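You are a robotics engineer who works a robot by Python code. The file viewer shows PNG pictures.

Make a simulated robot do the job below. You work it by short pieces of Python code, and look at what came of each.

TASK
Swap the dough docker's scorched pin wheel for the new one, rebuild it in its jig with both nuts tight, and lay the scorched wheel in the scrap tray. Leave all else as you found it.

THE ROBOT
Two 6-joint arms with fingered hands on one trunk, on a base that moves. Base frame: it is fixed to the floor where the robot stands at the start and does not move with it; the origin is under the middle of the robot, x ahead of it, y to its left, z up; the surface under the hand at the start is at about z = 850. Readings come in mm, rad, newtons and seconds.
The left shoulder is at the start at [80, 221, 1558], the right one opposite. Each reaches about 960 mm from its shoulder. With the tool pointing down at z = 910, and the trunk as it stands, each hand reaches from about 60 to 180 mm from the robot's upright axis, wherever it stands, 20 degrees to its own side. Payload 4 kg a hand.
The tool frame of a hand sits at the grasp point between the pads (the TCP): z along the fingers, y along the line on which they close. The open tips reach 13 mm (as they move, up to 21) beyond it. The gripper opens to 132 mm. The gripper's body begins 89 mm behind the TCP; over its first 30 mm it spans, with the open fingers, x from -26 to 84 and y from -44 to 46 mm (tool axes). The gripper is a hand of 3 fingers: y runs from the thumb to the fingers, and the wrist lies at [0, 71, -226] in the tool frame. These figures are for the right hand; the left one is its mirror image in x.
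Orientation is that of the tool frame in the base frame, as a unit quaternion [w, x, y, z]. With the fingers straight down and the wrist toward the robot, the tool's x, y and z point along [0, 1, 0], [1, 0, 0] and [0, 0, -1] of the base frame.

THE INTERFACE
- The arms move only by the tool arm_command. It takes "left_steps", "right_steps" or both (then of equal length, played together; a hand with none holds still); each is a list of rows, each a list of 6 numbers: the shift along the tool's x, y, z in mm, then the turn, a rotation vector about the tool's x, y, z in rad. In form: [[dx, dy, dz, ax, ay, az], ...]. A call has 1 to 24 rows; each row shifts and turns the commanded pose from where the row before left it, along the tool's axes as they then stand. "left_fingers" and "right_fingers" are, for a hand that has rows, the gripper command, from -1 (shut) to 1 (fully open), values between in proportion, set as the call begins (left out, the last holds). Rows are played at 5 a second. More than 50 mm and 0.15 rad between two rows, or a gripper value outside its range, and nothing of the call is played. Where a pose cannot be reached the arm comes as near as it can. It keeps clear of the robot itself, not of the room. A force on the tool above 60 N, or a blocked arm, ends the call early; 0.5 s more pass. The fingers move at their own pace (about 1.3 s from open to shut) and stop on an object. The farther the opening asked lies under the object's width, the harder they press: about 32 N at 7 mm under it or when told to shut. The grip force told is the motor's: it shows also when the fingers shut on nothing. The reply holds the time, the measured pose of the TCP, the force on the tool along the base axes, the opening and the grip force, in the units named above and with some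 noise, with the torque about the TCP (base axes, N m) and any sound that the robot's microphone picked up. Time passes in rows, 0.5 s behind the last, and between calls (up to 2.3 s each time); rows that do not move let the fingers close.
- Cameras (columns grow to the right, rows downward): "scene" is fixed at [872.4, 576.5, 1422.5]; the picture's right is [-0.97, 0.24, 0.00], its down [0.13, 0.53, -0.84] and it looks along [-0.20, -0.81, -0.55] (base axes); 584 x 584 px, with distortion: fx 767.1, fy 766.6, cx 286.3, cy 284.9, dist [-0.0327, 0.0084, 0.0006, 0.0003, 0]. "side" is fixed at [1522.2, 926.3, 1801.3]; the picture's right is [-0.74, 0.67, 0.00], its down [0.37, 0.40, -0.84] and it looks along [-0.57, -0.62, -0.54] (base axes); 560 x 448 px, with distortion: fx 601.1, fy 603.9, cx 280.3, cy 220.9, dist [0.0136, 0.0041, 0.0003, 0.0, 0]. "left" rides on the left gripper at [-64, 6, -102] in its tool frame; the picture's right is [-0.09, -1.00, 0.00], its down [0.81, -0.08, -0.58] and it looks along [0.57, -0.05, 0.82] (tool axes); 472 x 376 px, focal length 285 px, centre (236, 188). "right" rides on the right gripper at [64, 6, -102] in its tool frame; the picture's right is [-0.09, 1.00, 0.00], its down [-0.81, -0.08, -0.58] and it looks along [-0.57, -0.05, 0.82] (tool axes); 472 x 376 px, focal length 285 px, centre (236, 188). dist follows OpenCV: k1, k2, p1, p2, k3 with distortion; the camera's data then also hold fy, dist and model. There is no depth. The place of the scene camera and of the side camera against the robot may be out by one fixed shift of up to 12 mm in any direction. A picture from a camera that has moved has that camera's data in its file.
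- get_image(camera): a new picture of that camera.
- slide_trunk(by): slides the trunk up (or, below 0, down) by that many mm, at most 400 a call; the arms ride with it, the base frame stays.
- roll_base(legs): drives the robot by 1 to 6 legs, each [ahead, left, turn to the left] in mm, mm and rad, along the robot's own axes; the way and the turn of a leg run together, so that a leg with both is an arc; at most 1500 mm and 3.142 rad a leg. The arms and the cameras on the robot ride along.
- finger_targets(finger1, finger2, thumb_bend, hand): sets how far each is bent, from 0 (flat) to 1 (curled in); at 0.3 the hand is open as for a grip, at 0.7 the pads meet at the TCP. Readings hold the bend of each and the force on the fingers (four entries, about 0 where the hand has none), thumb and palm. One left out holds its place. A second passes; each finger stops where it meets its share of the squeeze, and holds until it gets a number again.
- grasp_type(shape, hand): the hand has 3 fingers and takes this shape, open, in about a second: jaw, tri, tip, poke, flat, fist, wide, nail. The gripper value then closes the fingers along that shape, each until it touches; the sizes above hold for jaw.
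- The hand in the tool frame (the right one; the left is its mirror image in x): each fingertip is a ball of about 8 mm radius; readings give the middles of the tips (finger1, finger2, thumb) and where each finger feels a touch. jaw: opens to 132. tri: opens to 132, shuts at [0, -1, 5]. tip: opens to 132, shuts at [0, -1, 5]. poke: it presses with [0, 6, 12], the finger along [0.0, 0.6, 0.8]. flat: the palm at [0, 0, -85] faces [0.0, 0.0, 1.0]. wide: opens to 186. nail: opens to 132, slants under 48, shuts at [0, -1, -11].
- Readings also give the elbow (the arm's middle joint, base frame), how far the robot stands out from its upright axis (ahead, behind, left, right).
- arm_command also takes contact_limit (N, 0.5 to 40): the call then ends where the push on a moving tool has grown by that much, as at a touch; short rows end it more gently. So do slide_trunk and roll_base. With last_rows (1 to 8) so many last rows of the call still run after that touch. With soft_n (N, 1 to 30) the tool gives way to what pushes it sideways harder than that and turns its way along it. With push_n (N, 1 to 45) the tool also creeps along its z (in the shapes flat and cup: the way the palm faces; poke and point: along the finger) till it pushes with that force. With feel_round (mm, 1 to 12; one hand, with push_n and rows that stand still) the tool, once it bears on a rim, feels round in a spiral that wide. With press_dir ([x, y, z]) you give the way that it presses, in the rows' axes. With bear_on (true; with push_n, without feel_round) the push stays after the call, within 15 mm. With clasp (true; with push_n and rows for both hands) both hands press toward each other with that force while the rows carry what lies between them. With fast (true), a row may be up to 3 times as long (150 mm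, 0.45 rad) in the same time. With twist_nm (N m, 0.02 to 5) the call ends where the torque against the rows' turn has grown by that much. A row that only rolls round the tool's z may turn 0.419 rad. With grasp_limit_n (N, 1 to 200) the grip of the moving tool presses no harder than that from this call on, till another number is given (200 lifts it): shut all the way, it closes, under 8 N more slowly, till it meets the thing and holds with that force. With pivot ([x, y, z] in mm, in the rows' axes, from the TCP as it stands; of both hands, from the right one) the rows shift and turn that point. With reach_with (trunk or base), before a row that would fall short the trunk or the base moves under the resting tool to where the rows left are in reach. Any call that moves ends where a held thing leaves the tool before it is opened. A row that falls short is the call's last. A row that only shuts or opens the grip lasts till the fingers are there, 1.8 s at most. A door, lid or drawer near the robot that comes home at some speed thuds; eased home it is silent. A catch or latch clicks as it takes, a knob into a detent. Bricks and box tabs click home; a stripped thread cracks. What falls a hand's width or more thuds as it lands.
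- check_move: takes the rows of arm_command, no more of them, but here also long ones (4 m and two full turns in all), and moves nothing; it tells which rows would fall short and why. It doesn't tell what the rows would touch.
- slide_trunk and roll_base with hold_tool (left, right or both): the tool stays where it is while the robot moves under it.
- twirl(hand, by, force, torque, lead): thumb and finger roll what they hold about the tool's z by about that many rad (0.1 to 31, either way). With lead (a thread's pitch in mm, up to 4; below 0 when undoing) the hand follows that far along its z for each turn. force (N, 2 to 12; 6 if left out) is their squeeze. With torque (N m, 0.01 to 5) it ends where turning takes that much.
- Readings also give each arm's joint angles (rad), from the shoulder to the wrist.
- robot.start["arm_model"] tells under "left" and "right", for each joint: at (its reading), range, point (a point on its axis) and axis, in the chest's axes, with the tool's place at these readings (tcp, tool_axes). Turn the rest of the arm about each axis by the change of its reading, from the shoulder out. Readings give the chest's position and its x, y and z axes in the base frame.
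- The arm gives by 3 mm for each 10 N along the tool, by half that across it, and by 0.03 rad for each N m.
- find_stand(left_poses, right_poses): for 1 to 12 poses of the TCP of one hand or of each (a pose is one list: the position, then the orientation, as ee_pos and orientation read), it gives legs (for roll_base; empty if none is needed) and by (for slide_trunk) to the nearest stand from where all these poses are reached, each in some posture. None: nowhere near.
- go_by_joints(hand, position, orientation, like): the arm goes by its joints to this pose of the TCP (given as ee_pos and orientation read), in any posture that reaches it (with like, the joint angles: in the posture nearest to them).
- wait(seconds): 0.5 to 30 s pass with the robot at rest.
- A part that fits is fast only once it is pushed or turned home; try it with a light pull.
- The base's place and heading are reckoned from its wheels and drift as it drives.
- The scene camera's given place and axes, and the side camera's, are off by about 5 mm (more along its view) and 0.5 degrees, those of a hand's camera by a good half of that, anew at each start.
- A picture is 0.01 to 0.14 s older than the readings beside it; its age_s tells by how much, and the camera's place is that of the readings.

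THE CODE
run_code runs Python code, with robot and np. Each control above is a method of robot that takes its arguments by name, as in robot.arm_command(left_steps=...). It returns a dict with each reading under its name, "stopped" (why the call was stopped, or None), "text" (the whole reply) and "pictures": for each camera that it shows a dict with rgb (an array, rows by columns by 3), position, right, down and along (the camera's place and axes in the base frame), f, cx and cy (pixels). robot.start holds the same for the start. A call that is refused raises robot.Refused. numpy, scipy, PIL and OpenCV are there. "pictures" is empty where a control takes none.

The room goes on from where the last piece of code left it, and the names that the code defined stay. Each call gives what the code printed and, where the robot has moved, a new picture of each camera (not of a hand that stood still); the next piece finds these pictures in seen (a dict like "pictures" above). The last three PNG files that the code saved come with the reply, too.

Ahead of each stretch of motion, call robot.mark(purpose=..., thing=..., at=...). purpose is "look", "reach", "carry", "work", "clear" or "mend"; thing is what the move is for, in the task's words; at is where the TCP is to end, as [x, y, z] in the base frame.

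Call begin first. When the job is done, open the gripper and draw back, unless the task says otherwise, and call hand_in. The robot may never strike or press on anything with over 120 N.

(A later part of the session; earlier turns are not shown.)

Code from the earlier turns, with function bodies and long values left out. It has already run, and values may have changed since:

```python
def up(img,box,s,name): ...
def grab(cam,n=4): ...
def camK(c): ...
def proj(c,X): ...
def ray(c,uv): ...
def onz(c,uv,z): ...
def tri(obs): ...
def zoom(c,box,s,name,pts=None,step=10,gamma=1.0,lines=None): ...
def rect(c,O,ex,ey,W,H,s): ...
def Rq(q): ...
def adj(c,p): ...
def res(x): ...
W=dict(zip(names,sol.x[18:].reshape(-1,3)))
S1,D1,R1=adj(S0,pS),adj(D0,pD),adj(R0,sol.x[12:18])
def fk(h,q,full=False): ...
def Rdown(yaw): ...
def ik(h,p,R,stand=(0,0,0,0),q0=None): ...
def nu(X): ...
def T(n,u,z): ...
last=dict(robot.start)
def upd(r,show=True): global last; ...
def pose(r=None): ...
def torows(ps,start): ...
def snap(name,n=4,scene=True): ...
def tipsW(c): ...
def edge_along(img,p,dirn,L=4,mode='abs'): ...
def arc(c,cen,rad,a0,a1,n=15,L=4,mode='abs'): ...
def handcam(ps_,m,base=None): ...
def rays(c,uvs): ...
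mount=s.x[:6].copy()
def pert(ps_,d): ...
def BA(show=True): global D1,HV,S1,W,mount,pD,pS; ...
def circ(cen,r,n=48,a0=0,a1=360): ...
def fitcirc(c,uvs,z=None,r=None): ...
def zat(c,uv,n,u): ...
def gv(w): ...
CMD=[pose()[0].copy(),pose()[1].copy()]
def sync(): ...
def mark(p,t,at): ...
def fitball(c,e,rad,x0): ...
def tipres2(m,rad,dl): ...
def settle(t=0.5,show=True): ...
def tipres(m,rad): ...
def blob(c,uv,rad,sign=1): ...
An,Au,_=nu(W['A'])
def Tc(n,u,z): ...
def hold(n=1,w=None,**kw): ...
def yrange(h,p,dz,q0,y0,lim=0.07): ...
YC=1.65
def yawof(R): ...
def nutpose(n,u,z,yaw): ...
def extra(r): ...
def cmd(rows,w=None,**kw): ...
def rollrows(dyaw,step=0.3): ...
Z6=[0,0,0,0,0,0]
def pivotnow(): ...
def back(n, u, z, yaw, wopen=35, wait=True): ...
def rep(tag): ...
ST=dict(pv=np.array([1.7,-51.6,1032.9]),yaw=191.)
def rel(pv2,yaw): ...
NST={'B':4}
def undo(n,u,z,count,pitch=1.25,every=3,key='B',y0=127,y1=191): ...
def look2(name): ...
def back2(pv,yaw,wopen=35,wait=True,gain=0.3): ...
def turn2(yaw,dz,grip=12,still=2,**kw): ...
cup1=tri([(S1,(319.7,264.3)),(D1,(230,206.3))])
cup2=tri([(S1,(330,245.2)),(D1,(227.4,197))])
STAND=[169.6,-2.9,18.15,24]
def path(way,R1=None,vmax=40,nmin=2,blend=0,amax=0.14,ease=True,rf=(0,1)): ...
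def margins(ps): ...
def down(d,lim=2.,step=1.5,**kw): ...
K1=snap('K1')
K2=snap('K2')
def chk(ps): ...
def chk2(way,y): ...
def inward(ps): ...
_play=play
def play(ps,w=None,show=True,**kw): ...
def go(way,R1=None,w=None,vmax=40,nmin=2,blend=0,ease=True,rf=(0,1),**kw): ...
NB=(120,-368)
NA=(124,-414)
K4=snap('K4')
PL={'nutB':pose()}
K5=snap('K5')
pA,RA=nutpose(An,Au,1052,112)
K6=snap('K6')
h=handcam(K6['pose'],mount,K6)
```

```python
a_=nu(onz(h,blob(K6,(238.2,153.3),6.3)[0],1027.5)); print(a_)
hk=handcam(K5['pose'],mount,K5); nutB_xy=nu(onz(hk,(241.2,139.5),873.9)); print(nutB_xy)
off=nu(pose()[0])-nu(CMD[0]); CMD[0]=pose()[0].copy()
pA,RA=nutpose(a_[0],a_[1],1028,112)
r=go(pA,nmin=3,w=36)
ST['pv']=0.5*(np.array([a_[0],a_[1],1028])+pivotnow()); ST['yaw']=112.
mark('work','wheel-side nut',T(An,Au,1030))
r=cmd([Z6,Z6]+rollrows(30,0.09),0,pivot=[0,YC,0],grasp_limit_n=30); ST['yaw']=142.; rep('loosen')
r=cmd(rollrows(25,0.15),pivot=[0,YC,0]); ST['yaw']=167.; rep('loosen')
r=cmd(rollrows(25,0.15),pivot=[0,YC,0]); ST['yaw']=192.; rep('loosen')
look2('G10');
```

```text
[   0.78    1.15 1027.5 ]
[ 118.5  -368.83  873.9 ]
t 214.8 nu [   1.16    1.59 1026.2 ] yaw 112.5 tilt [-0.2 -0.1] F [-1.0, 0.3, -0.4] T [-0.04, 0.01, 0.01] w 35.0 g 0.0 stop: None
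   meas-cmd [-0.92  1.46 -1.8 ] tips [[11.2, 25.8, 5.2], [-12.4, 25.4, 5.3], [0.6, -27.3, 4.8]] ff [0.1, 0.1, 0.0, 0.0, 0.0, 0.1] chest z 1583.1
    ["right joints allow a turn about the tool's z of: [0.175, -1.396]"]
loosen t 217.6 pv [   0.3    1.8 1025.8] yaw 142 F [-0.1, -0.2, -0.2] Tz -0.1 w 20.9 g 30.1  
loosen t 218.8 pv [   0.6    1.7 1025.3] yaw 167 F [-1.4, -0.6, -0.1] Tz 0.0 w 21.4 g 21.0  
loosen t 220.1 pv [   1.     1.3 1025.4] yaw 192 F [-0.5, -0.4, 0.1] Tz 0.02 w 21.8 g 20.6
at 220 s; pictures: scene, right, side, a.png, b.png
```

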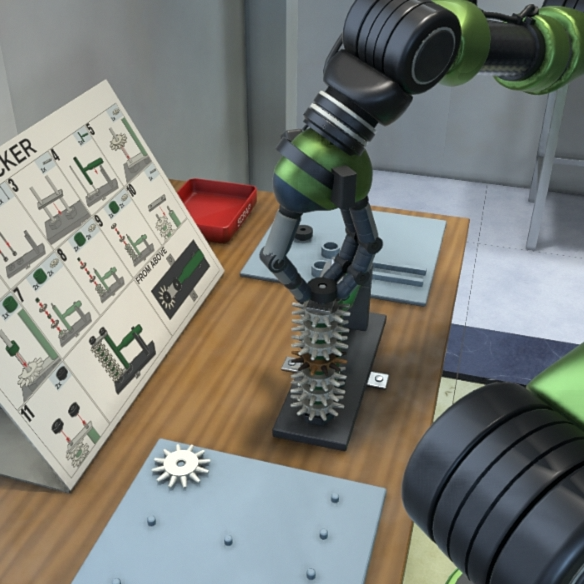

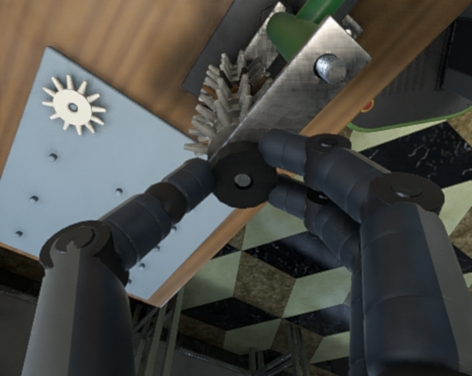

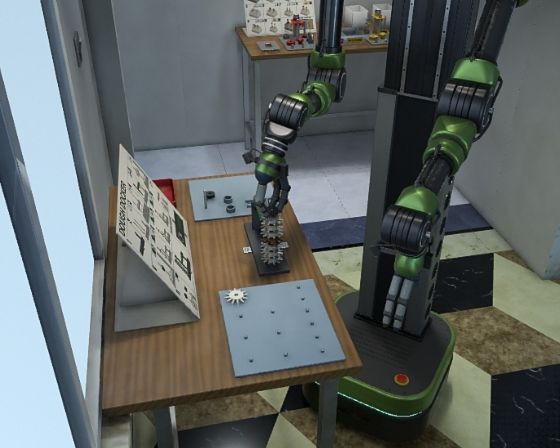

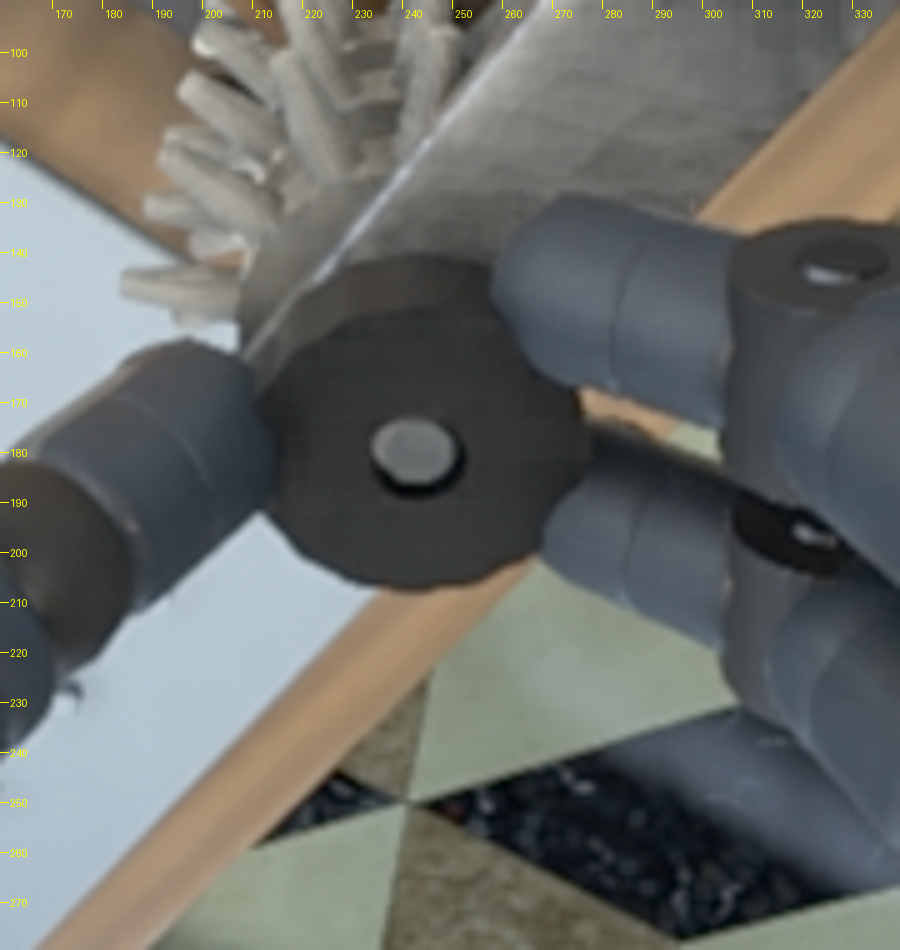

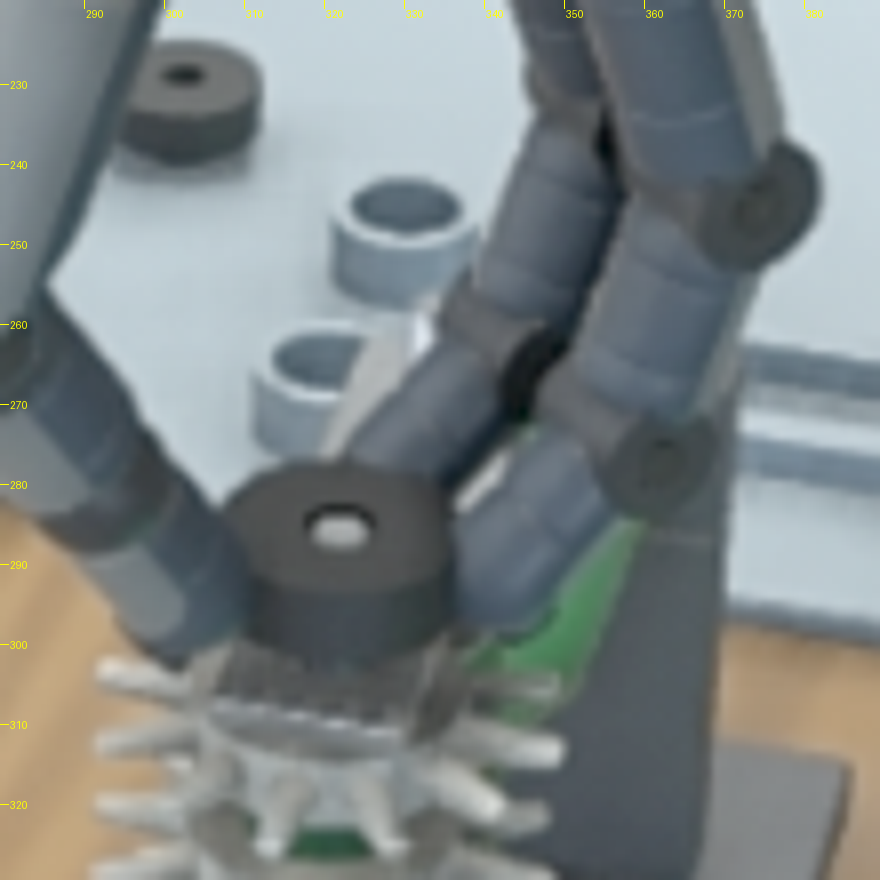

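```python
ST['pv'][2]=1026.2
NST['A']=0
zN=undo(0.8,1.8,1028.3,13,every=99,key='A',y0=110,y1=193)
zN=undo(0.8,1.8,zN,6,every=1,key='A',y0=110,y1=193)
look2('G11');
```

```text
1 t 225.1 [   2.1    1.7 1029.4] [   1.2    2.1 1028.1] F [0.2, 0.7, 1.0] Tz -0.01 w 22.6   
2 t 230.3 [  -0.3    1.3 1029.6] [   0.5    1.8 1028.8] F [-0.9, -1.1, -0.6] Tz 0.0 w 22.3   
3 t 235.3 [   0.8    2.6 1030.1] [  -0.     1.9 1029.9] F [0.2, 0.7, -0.2] Tz -0.04 w 24.0   
4 t 240.6 [   0.9    3.3 1030.7] [  -0.3    3.  1029.2] F [0.2, -0.1, -0.4] Tz -0.03 w 23.3   
5 t 245.9 [   0.4    1.1 1029.5] [   0.6    2.6 1030.2] F [-0.7, 0.4, -0.4] Tz -0.01 w 22.3   
6 t 251.1 [   1.4    1.6 1029.7] [   0.5    2.7 1029. ] F [0.4, 0.1, 0.1] Tz -0.01 w 21.4   
7 t 256.2 [   0.     2.4 1029.9] [   1.     0.7 1029.7] F [0.1, -0.1, 0.5] Tz -0.05 w 22.2   
8 t 262.1 [  -0.3    1.6 1028.9] [   1.     2.1 1029.7] F [-1.0, -0.9, -0.2] Tz -0.01 w 21.2   
9 t 267.1 [   0.2    1.5 1029.7] [   0.2    2.1 1030.3] F [-0.1, 1.1, -0.2] Tz 0.01 w 23.4   
10 t 272.4 [   1.2    1.8 1031. ] [   1.5    2.3 1031.4] F [-0.6, 0.2, -0.7] Tz 0.0 w 22.5   
11 t 278.3 [   0.8    2.  1030.5] [   1.2    2.1 1031.6] F [-0.6, 0.5, 0.0] Tz -0.03 w 21.8   
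12 t 283.7 [  -1.2    1.4 1032. ] [   0.5    1.  1030.5] F [0.8, -0.5, 0.1] Tz -0.04 w 22.3   
13 t 289.3 [   2.4    1.7 1032. ] [   1.2    1.4 1031.1] F [-1.8, 0.2, 0.1] Tz -0.06 w 22.5   
14 t 295.0 [   2.4    2.3 1032.3] [   1.7    1.8 1032.2] F [0.31, 0.52, -1.92] Tz -0.05 w 23.5 TEST  
15 t 300.2 [  -0.1    1.  1033.3] [   1.7    1.1 1033.3] F [-0.17, 0.15, -3.52] Tz -0.09 w 23.3 TEST  
16 t 306.2 [   0.6    1.6 1033.2] [   1.2    0.4 1033.8] F [0.48, 0.46, -3.35] Tz -0.04 w 22.6 TEST  
17 t 311.8 [   1.5    2.1 1032.6] [   1.4    3.2 1033.5] F [-0.36, 0.33, -3.91] Tz -0.05 w 21.8 TEST  
18 t 317.9 [   1.8    2.1 1032.4] [   2.     2.5 1034.6] F [0.46, 0.28, -0.04] Tz -0.05 w 21.6 TEST
at 318 s; pictures: scene, right, side, a.png, b.png
```

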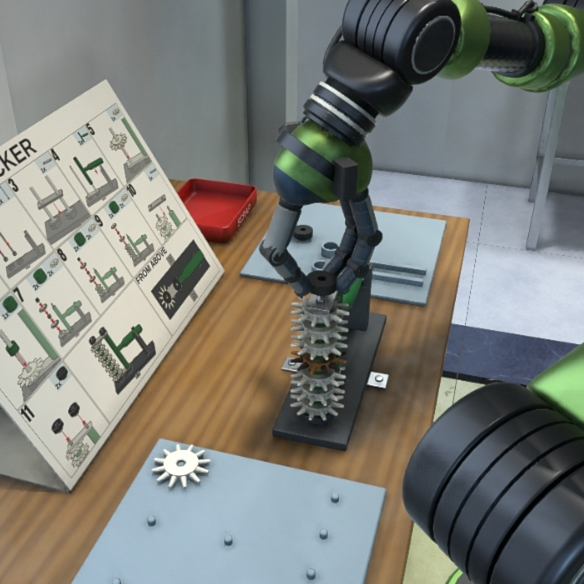

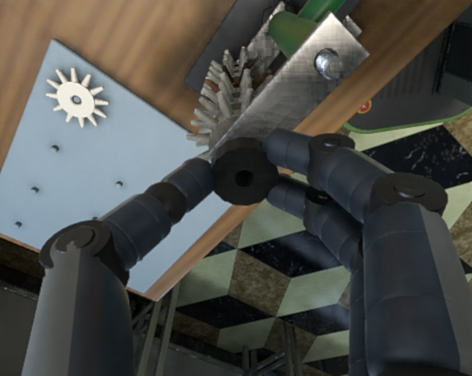

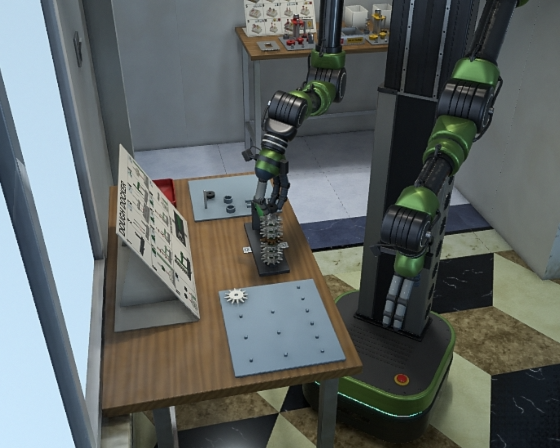

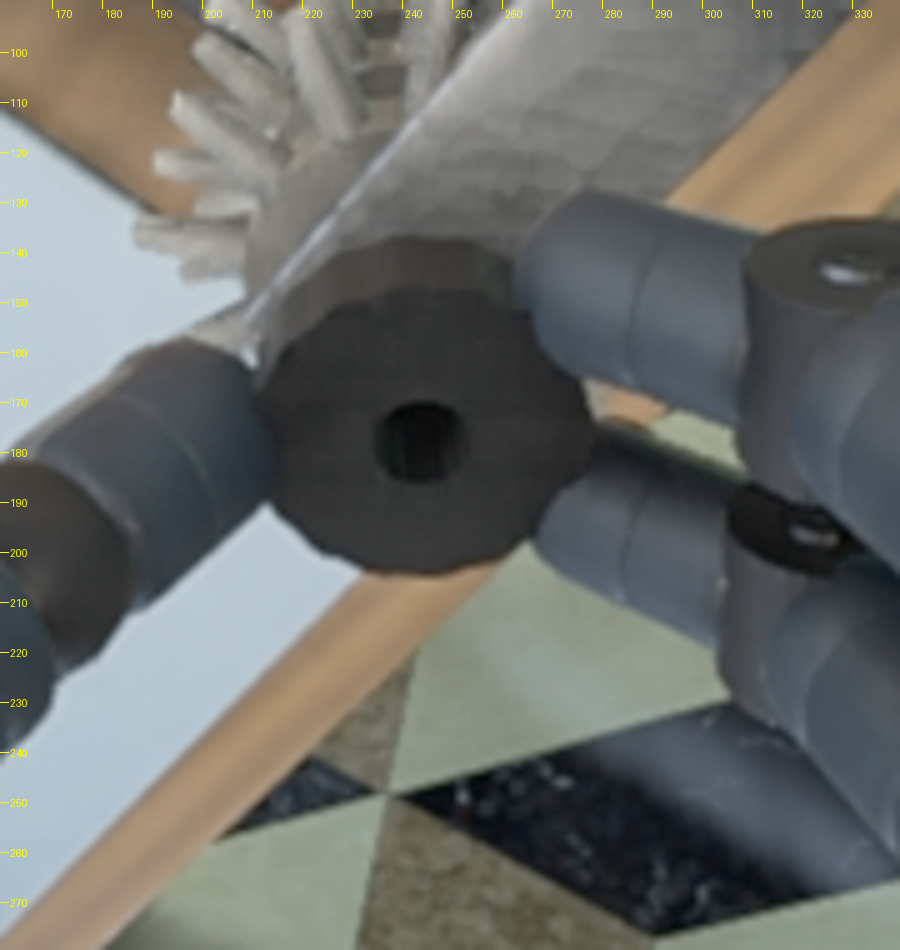

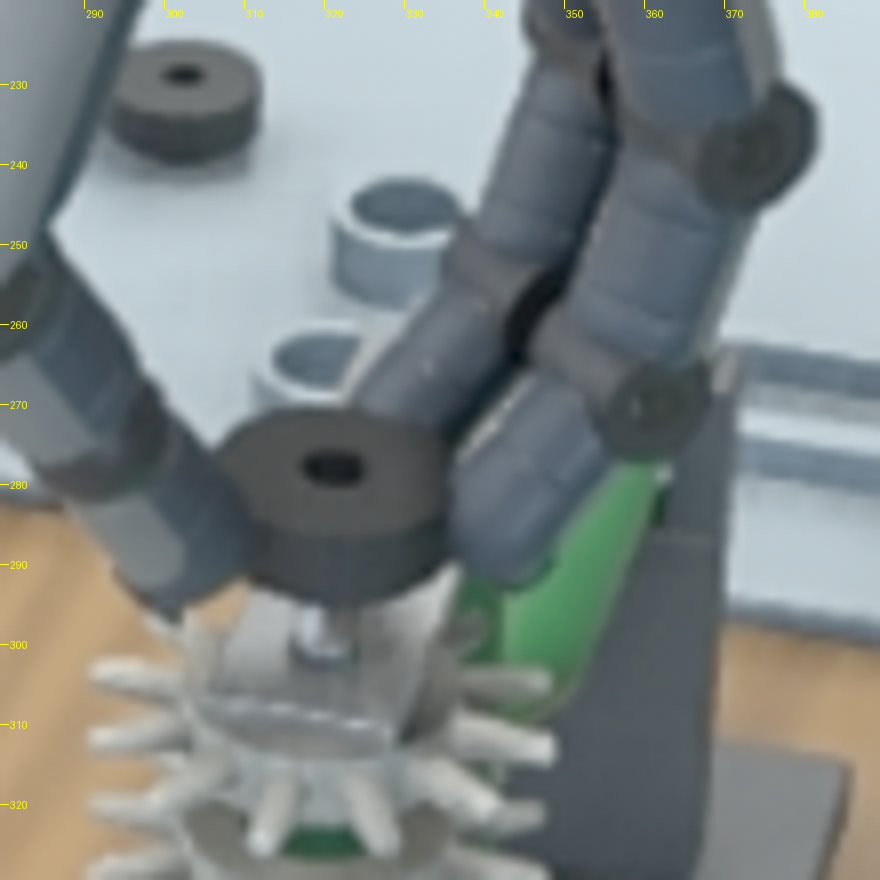

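```python
mark('carry','wheel-side nut',T(*NA,875))
r=cmd([[0,0,-2,0,0,0]]*3+[[0,0,-4,0,0,0]]*2+[[0,0,-6,0,0,0]],contact_limit=2.5); rep('lift')
assert r['stopped'] is None
G12=snap('G12'); CMD[1]=Rdown(193)
r=go([T(60,-110,1070),T(135,-290,995),T(*NA,955),T(*NA,886)],Rdown(130),blend=30,vmax=42,rf=(0,.6))
r=down(16,lim=2,step=1.5)
K7=snap('K7'); zoom(K7,(160,90,340,280),5,'a.png',gamma=.7); zoom(K7['S'],(250,180,360,270),9,'b.png',gamma=.7)
```

```text
lift t 319.7 pv [   0.6    0.8 1054.7] yaw 193 F [0.1, 0.7, 0.6] Tz -0.02 w 21.9 g 12.4  
t 323.8 nu [ 125.26 -413.35  887.1 ] yaw 130.2 tilt [-0.2 -0.4] F [-0.8, 0.2, 1.1] T [-0.02, -0.01, -0.01] w 21.9 g 12.2 stop: None
   meas-cmd [1.26 0.65 1.1 ] tips [[12.2, 18.6, 4.5], [-11.8, 18.8, 4.7], [0.2, -19.1, 3.9]] ff [6.2, 6.5, 0.0, 0.0, 11.8, 0.0] chest z 1583.3
    ["right joints allow a turn about the tool's z of: [2.443, 0.0]"]
t 326.6 nu [ 124.9  -413.33  874.2 ] yaw 130.2 tilt [-0.4 -0.3] F [-1.0, -0.3, 1.2] T [0.01, 0.02, 0.01] w 21.9 g 11.7 stop: stopped in row 11 (right hand): the force on the tool changed by as much as was asked; the commanded pose now lies on the row's line, as far along as the tool got
   meas-cmd [0. 0. 0.] tips [[11.6, 17.9, 5.5], [-12.4, 18.2, 5.3], [0.2, -19.1, 3.9]] ff [6.0, 8.0, 0.1, 0.0, 12.7, 0.0] chest z 1583.3
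    ["right joints allow a turn about the tool's z of: [5.934, 0.0]", "stopped in row 11 (right hand): the force on the tool changed by as much as was asked; the commanded pose now lies on the row's line, as far along as the tool got"]
at 327 s; pictures: scene, right, side, a.png, b.png
```

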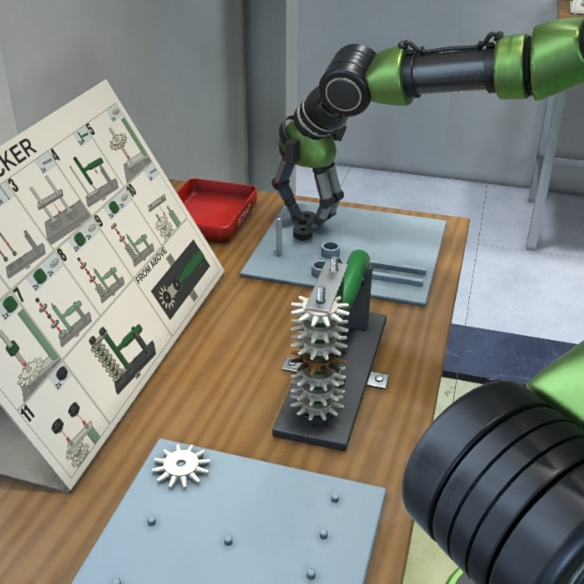

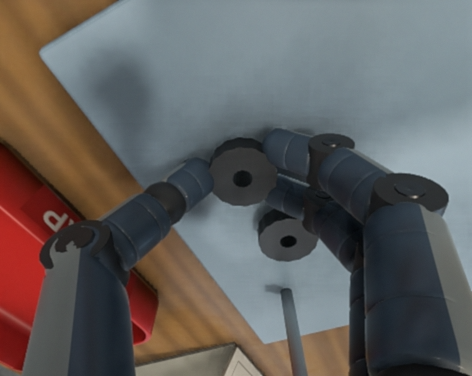

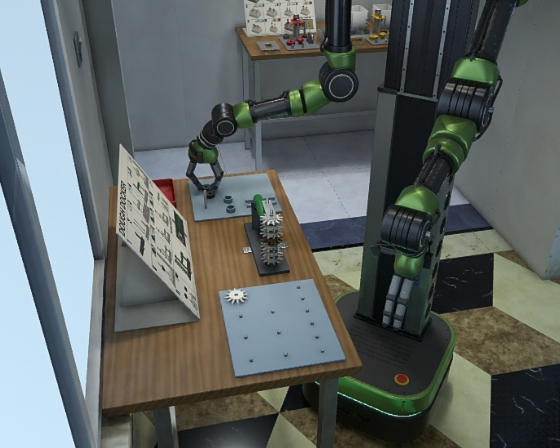

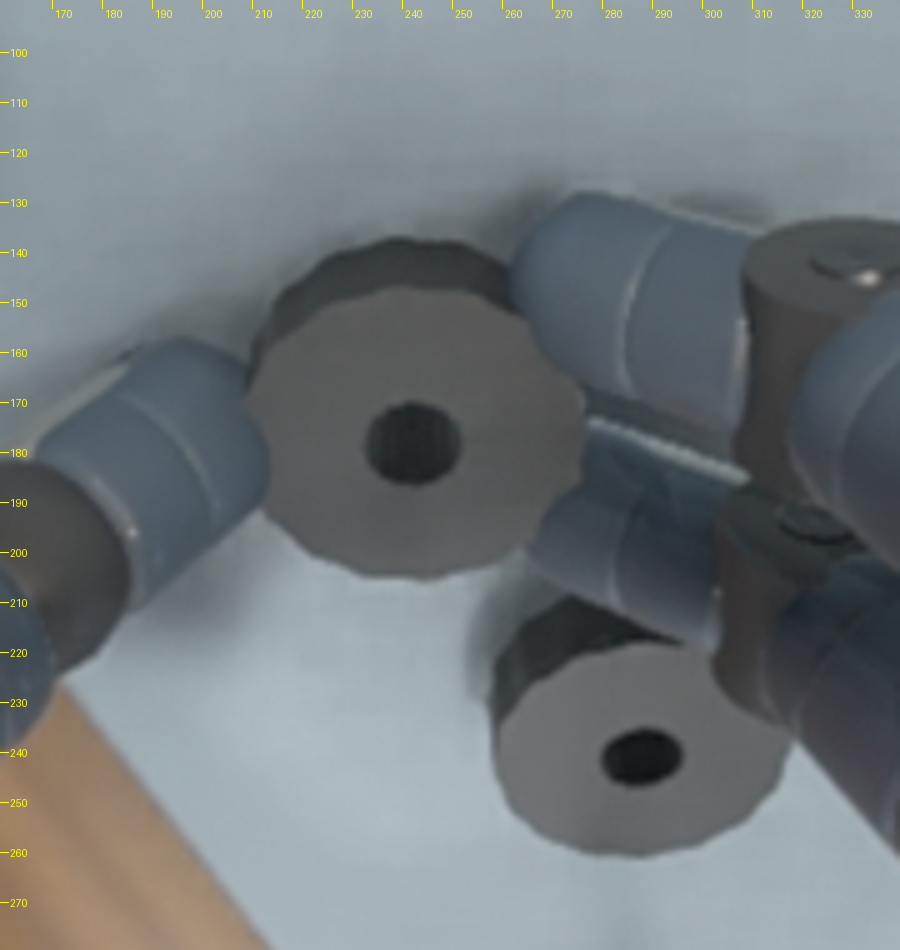

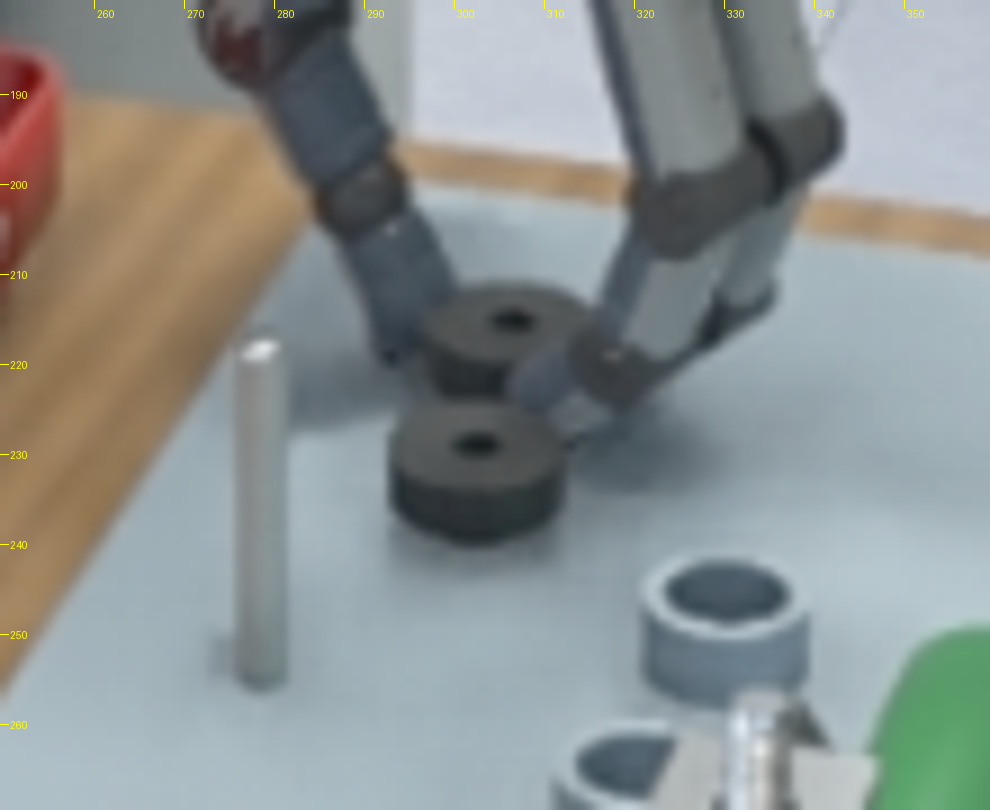

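```python
PL['nutA']=pose(); CMD[1]=Rdown(130)
mark('clear','wheel-side nut',T(*NA,920))
r=hold(1,w=38)
r=go(CMD[0]+[0,0,35],nmin=3)
K8=snap('K8')
mark('reach','top side plate',T(1,-38,1015))
r=go([T(*NA,965),T(135,-290,1015),T(30,-70,1075),T(1,-38,1068),T(1,-38,1050)],Rdown(150),blend=30,vmax=45,rf=(.25,.9))
r=settle()
K9=snap('K9'); h=handcam(K9['pose'],mount,K9)
zoom(h,(170,80,320,250),7,'a.png',gamma=.8,pts=proj(h,np.vstack([W['A'],W['B']])))
zoom(K9['S'],(285,240,365,345),11,'b.png',gamma=.8,step=5)
```

```text
t 327.8 nu [ 124.85 -413.24  874.2 ] yaw 130.2 tilt [-0.2 -0.4] F [0.0, 0.3, -0.3] T [-0.02, 0.03, 0.01] w 37.7 g 0.0 stop: None
   meas-cmd [-0.05  0.09  0.  ] tips [[11.7, 26.2, 4.5], [-12.1, 26.8, 4.8], [0.3, -27.7, 3.9]] ff [0.1, 0.1, 0.1, 0.2, 0.0, 0.0] chest z 1583.3
    ["right joints allow a turn about the tool's z of: [5.934, 0.0]"]
t 328.9 nu [ 126.05 -412.32  907.5 ] yaw 130.2 tilt [-0.3 -0.4] F [0.4, -0.6, -0.1] T [-0.02, -0.02, 0.0] w 37.8 g 0.1 stop: None
   meas-cmd [ 1.15  1.01 -1.7 ] tips [[11.7, 26.2, 4.5], [-12.1, 26.8, 4.8], [0.3, -27.7, 3.9]] ff [0.0, 0.0, 0.1, 0.1, 0.1, 0.0] chest z 1583.3
    ["right joints allow a turn about the tool's z of: [2.269, 0.0]"]
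t 332.5 nu [   1.46  -37.73 1048.3 ] yaw 150.2 tilt [ 0.2 -0.3] F [-0.8, -0.4, 0.2] T [-0.01, 0.01, -0.02] w 37.8 g 0.1 stop: None
   meas-cmd [ 0.46  0.27 -1.7 ] tips [[11.7, 26.2, 4.5], [-12.1, 26.8, 4.8], [0.3, -27.7, 3.9]] ff [0.0, 0.0, 0.0, 0.0, 0.0, 0.0] chest z 1583.1
    ["right joints allow a turn about the tool's z of: [0.698, -0.698]"]
t 333.0 nu [   1.36  -37.55 1048.1 ] yaw 150.3 tilt [ 0.2 -0.3] F [0.0, 0.2, -0.2] T [0.01, -0.06, -0.02] w 37.8 g 0.1 stop: None
   meas-cmd [ 0.36  0.45 -1.9 ] tips [[11.7, 26.2, 4.5], [-12.1, 26.8, 4.8], [0.3, -27.7, 3.9]] [0.59, 0.59, 0.59] ff [0.0, 0.0, 0.0, 0.0, 0.0, 0.1]
at 333 s; pictures: scene, right, side, a.png, b.png
```

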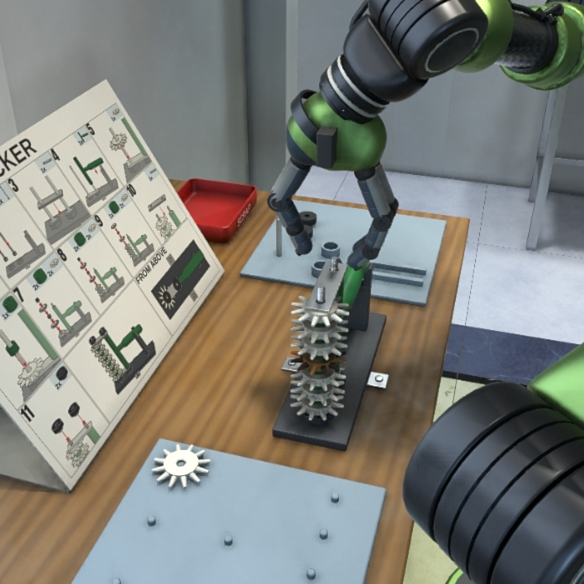

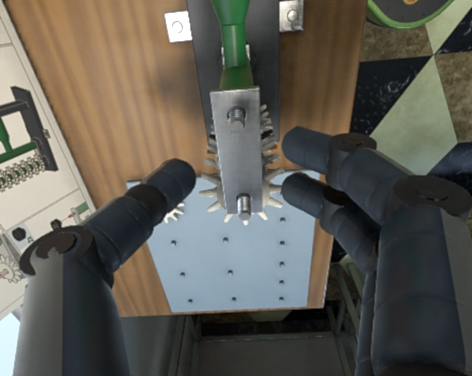

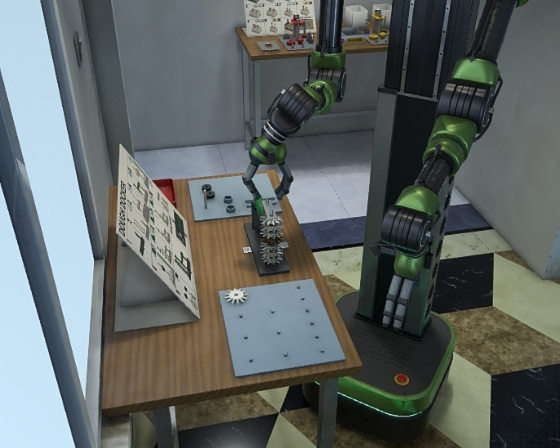

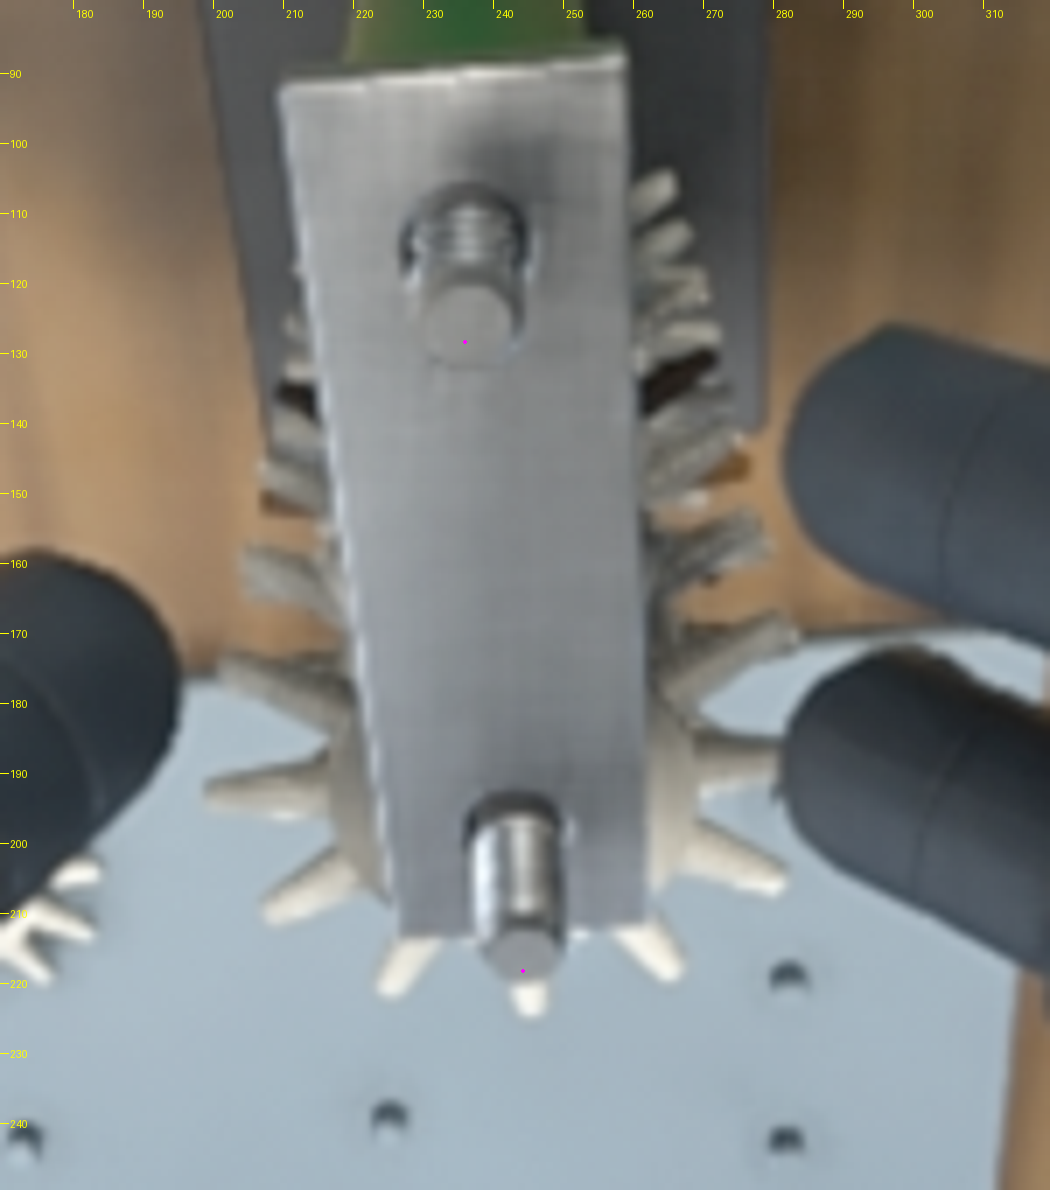

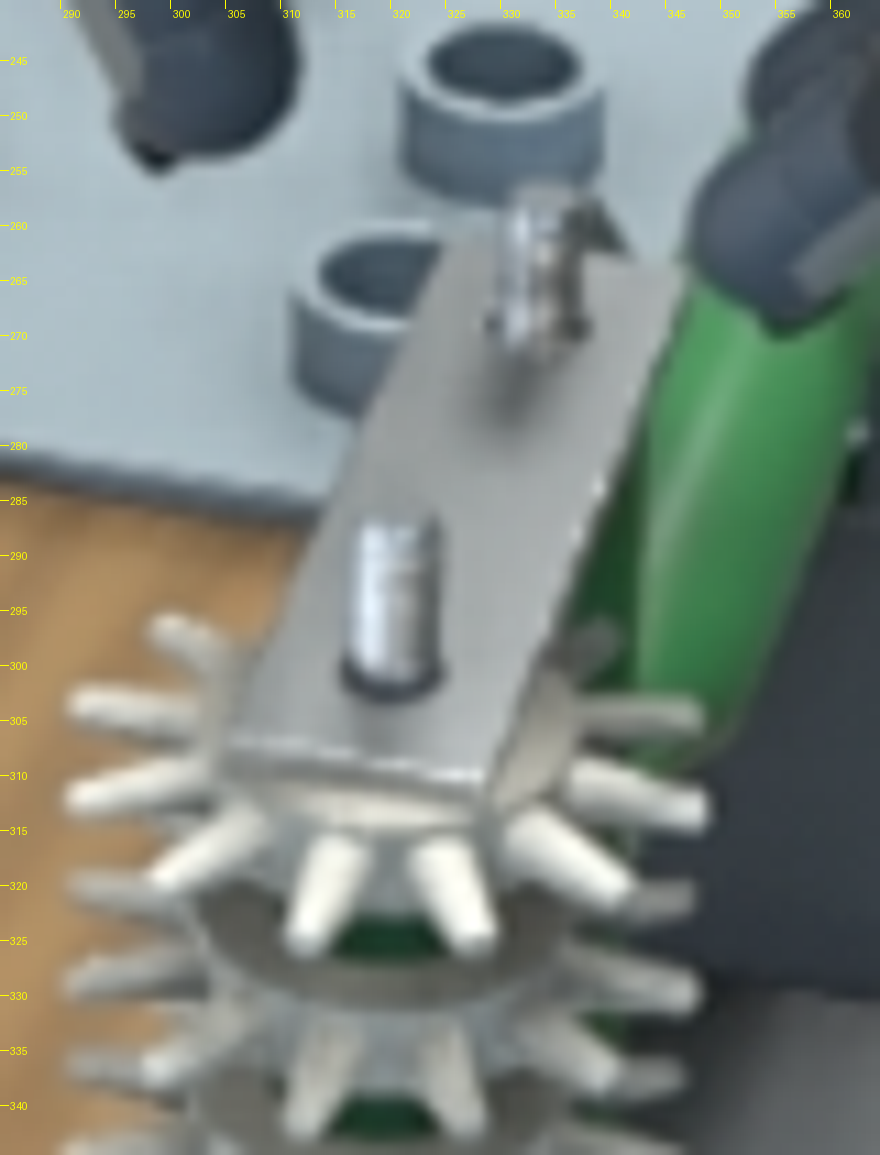

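```python
cs_=[((209.3,91.8),(324.8,260.7)),((259,87.3),(346.7,263.5)),((226.3,213.2),(305.3,306.3)),((262,211.3),(328.7,309.5))]
for a,b in cs_:
    X,e=tri([(h,a),(S1,b)]); print(nu(X),e,nu(onz(h,a,1010.5)))
for a,b in [((236.2,126.3),(333.8,257.3)),((244.3,216),(320.6,285.9))]:
    X,e=tri([(h,a),(S1,b)]); print('tip',nu(X),e,nu(onz(h,a,1027.5)))
for a in [(198.5,192.7),(207,210),(224.5,220.5),(245,223.3),(266,218.3),(281.7,205.5),(283.5,170.3),(201,175),(204,161),(279.5,156)]:
    X=nu(onz(h,a,1002.5)); d=X[:2]-[1,1.8]; print(X,np.hypot(*d).round(1),np.degrees(np.arctan2(d[1],d[0])).round(1))
```

```text
[  13.02  -65.81 1013.44] [0.1, 0.1] [  13.25  -65.01 1010.5 ]
[ -10.41  -66.05 1013.97] [0.5, 0.5] [ -11.06  -65.17 1010.5 ]
[  12.82   13.59 1008.83] [0.2, 0.2] [  12.85   12.27 1010.5 ]
[ -10.19   13.38 1009.44] [0.1, 0.1] [ -10.07   12.52 1010.5 ]
tip [   1.02  -52.95 1026.99] [0.0, 0.0] [   0.96  -53.16 1027.5 ]
tip [   0.94    1.74 1026.75] [0.1, 0.1] [   0.84    1.09 1027.5 ]
[  29.93    0.38 1002.5 ] 29.0 -2.8
[  26.48   15.06 1002.5 ] 28.7 27.5
[  15.71   25.3  1002.5 ] 27.7 58.0
[   1.73   29.   1002.5 ] 27.2 88.5
[ -12.97   25.58 1002.5 ] 27.6 120.4
[ -23.64   15.2  1002.5 ] 28.0 151.5
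[ -24.52  -12.14 1002.5 ] 29.1 -151.4
[  26.25  -12.84 1002.5 ] 29.2 -30.1
[  22.95  -22.5  1002.5 ] 32.7 -47.9
[ -22.06  -22.24 1002.5 ] 33.3 -133.8
at 333 s; pictures: none, as the robot has not moved
```

```python
CMD[0]=pose()[0].copy()
mark('reach','top side plate',T(1.3,-40.5,1014.8))
r=go(T(1.3,-40.5,1015.2),nmin=4,w=36)
print(nu(pose()[0]))
e=T(1.3,-40.5,1014.8)-pose()[0]
if np.linalg.norm(e)>1.0:
    r=go(CMD[0]+e,nmin=1)
r=hold(3,w=0,grasp_limit_n=10)
K10=snap('K10'); zoom(K10,(160,70,340,280),5,'a.png',gamma=.8); zoom(K10['S'],(280,230,390,330),9,'b.png',gamma=.8)
```

```text
t 334.2 nu [   1.66  -41.07 1015.5 ] yaw 150.3 tilt [ 0.2 -0.3] F [-0.3, 0.2, -1.0] T [-0.02, 0.0, 0.01] w 36.1 g 0.1 stop: None
   meas-cmd [ 0.36 -0.57  0.3 ] tips [[11.9, 26.2, 4.7], [-12.0, 25.9, 5.6], [0.2, -27.3, 3.8]] ff [0.0, 0.1, 0.0, 0.0, 0.0, 0.0] chest z 1583.0
    ["right joints allow a turn about the tool's z of: [0.873, -0.698]"]
[   1.66  -41.07 1015.5 ]
t 336.0 nu [   1.66  -41.07 1015.3 ] yaw 150.3 tilt [ 0.2 -0.3] F [0.2, -0.1, 0.1] T [0.0, -0.04, -0.01] w 21.7 g 9.8 stop: None
   meas-cmd [ 0.36 -0.57  0.1 ] tips [[11.6, 18.7, 5.2], [-12.3, 17.7, 4.0], [-0.1, -18.3, 3.1]] ff [4.1, 5.3, 0.0, 0.1, 9.5, 0.0] chest z 1583.0
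    ["right joints allow a turn about the tool's z of: [0.873, -0.698]"]
at 336 s; pictures: scene, right, side, a.png, b.png
```

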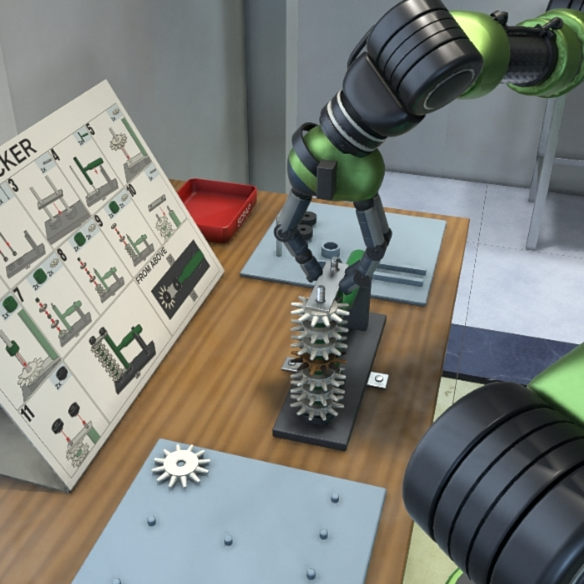

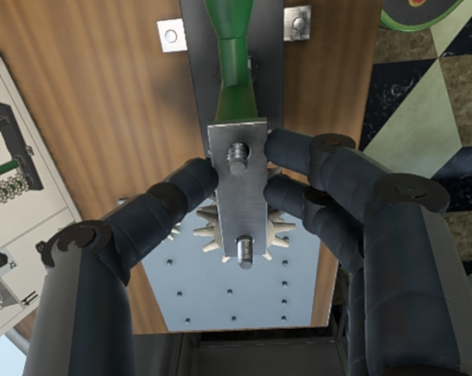

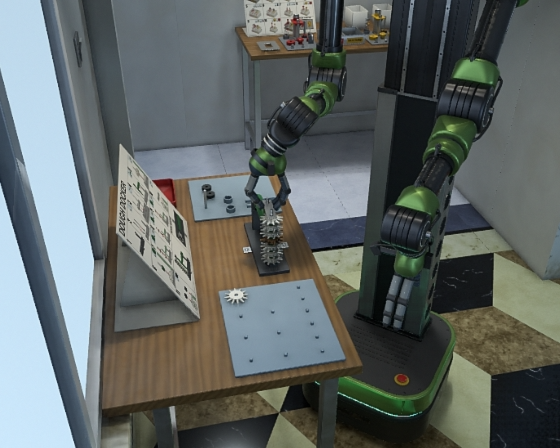

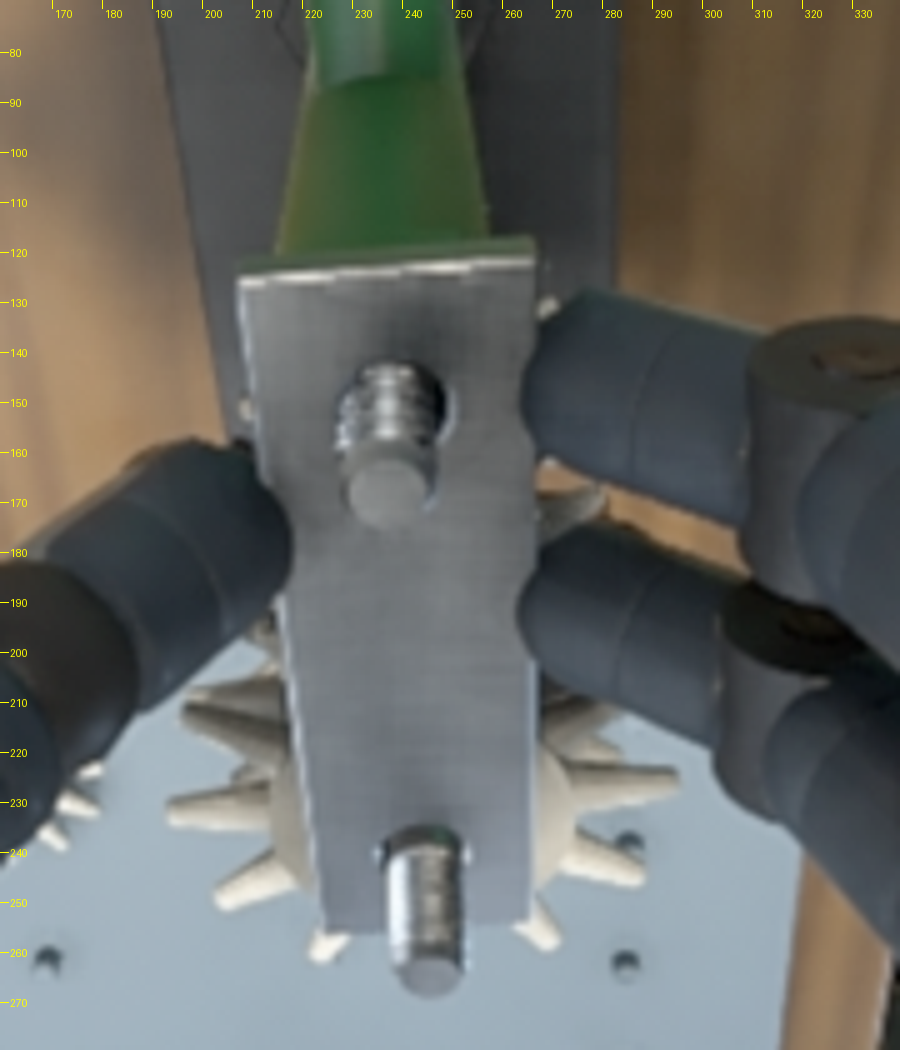

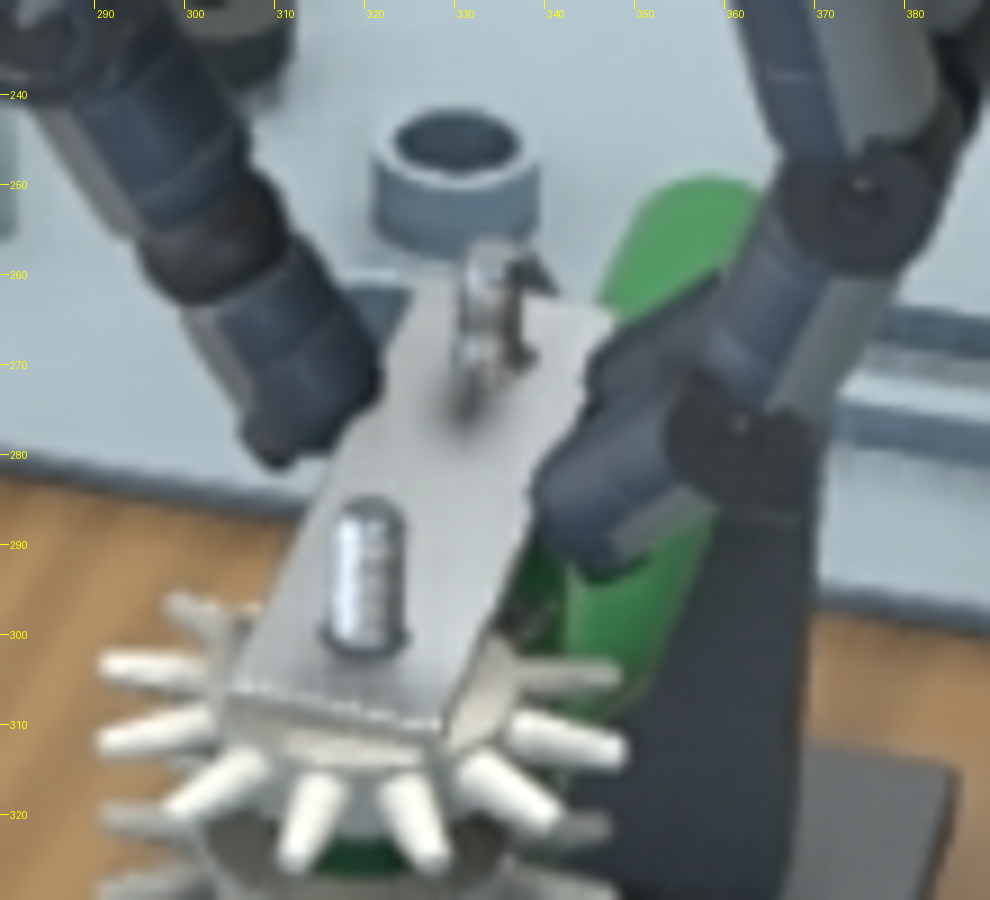

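```python
mark('carry','top side plate',T(67,-292,881))
PL['plate_on']=pose()
r=play([(CMD[0]+[0,0,z],CMD[1]) for z in (2,4,7,10,13,16,20,25,31)],contact_limit=3)
K11=snap('K11'); zoom(K11,(160,70,340,280),5,'a.png',gamma=.8); zoom(K11['S'],(280,210,390,320),8,'b.png',gamma=.8)
for c in (K1,K2):
    hh=handcam(c['pose'],mount,c); print(proj(hh,np.array([cup1[0],cup2[0]])))
zoom(K2,(110,10,210,130),8,'c.png',gamma=.9,pts=proj(hh,np.array([cup1[0],cup2[0]])))
```

```text
t 338.4 nu [   2.    -41.46 1045.7 ] yaw 150.3 tilt [ 0.2 -0.3] F [-0.1, -0.3, 0.2] T [0.0, 0.02, 0.0] w 21.7 g 9.2 stop: None
   meas-cmd [ 0.7  -0.96 -0.5 ] tips [[11.6, 18.7, 5.2], [-12.3, 17.7, 4.0], [-0.1, -18.3, 3.1]] ff [4.6, 5.0, 0.0, 0.1, 9.6, 0.0] chest z 1583.0
    ["right joints allow a turn about the tool's z of: [0.698, -0.698]"]
[[177.91 105.39]
 [145.7   40.39]]
[[173.16 113.05]
 [138.18  44.65]]
at 338 s; pictures: scene, right, side, a.png, b.png, c.png
```

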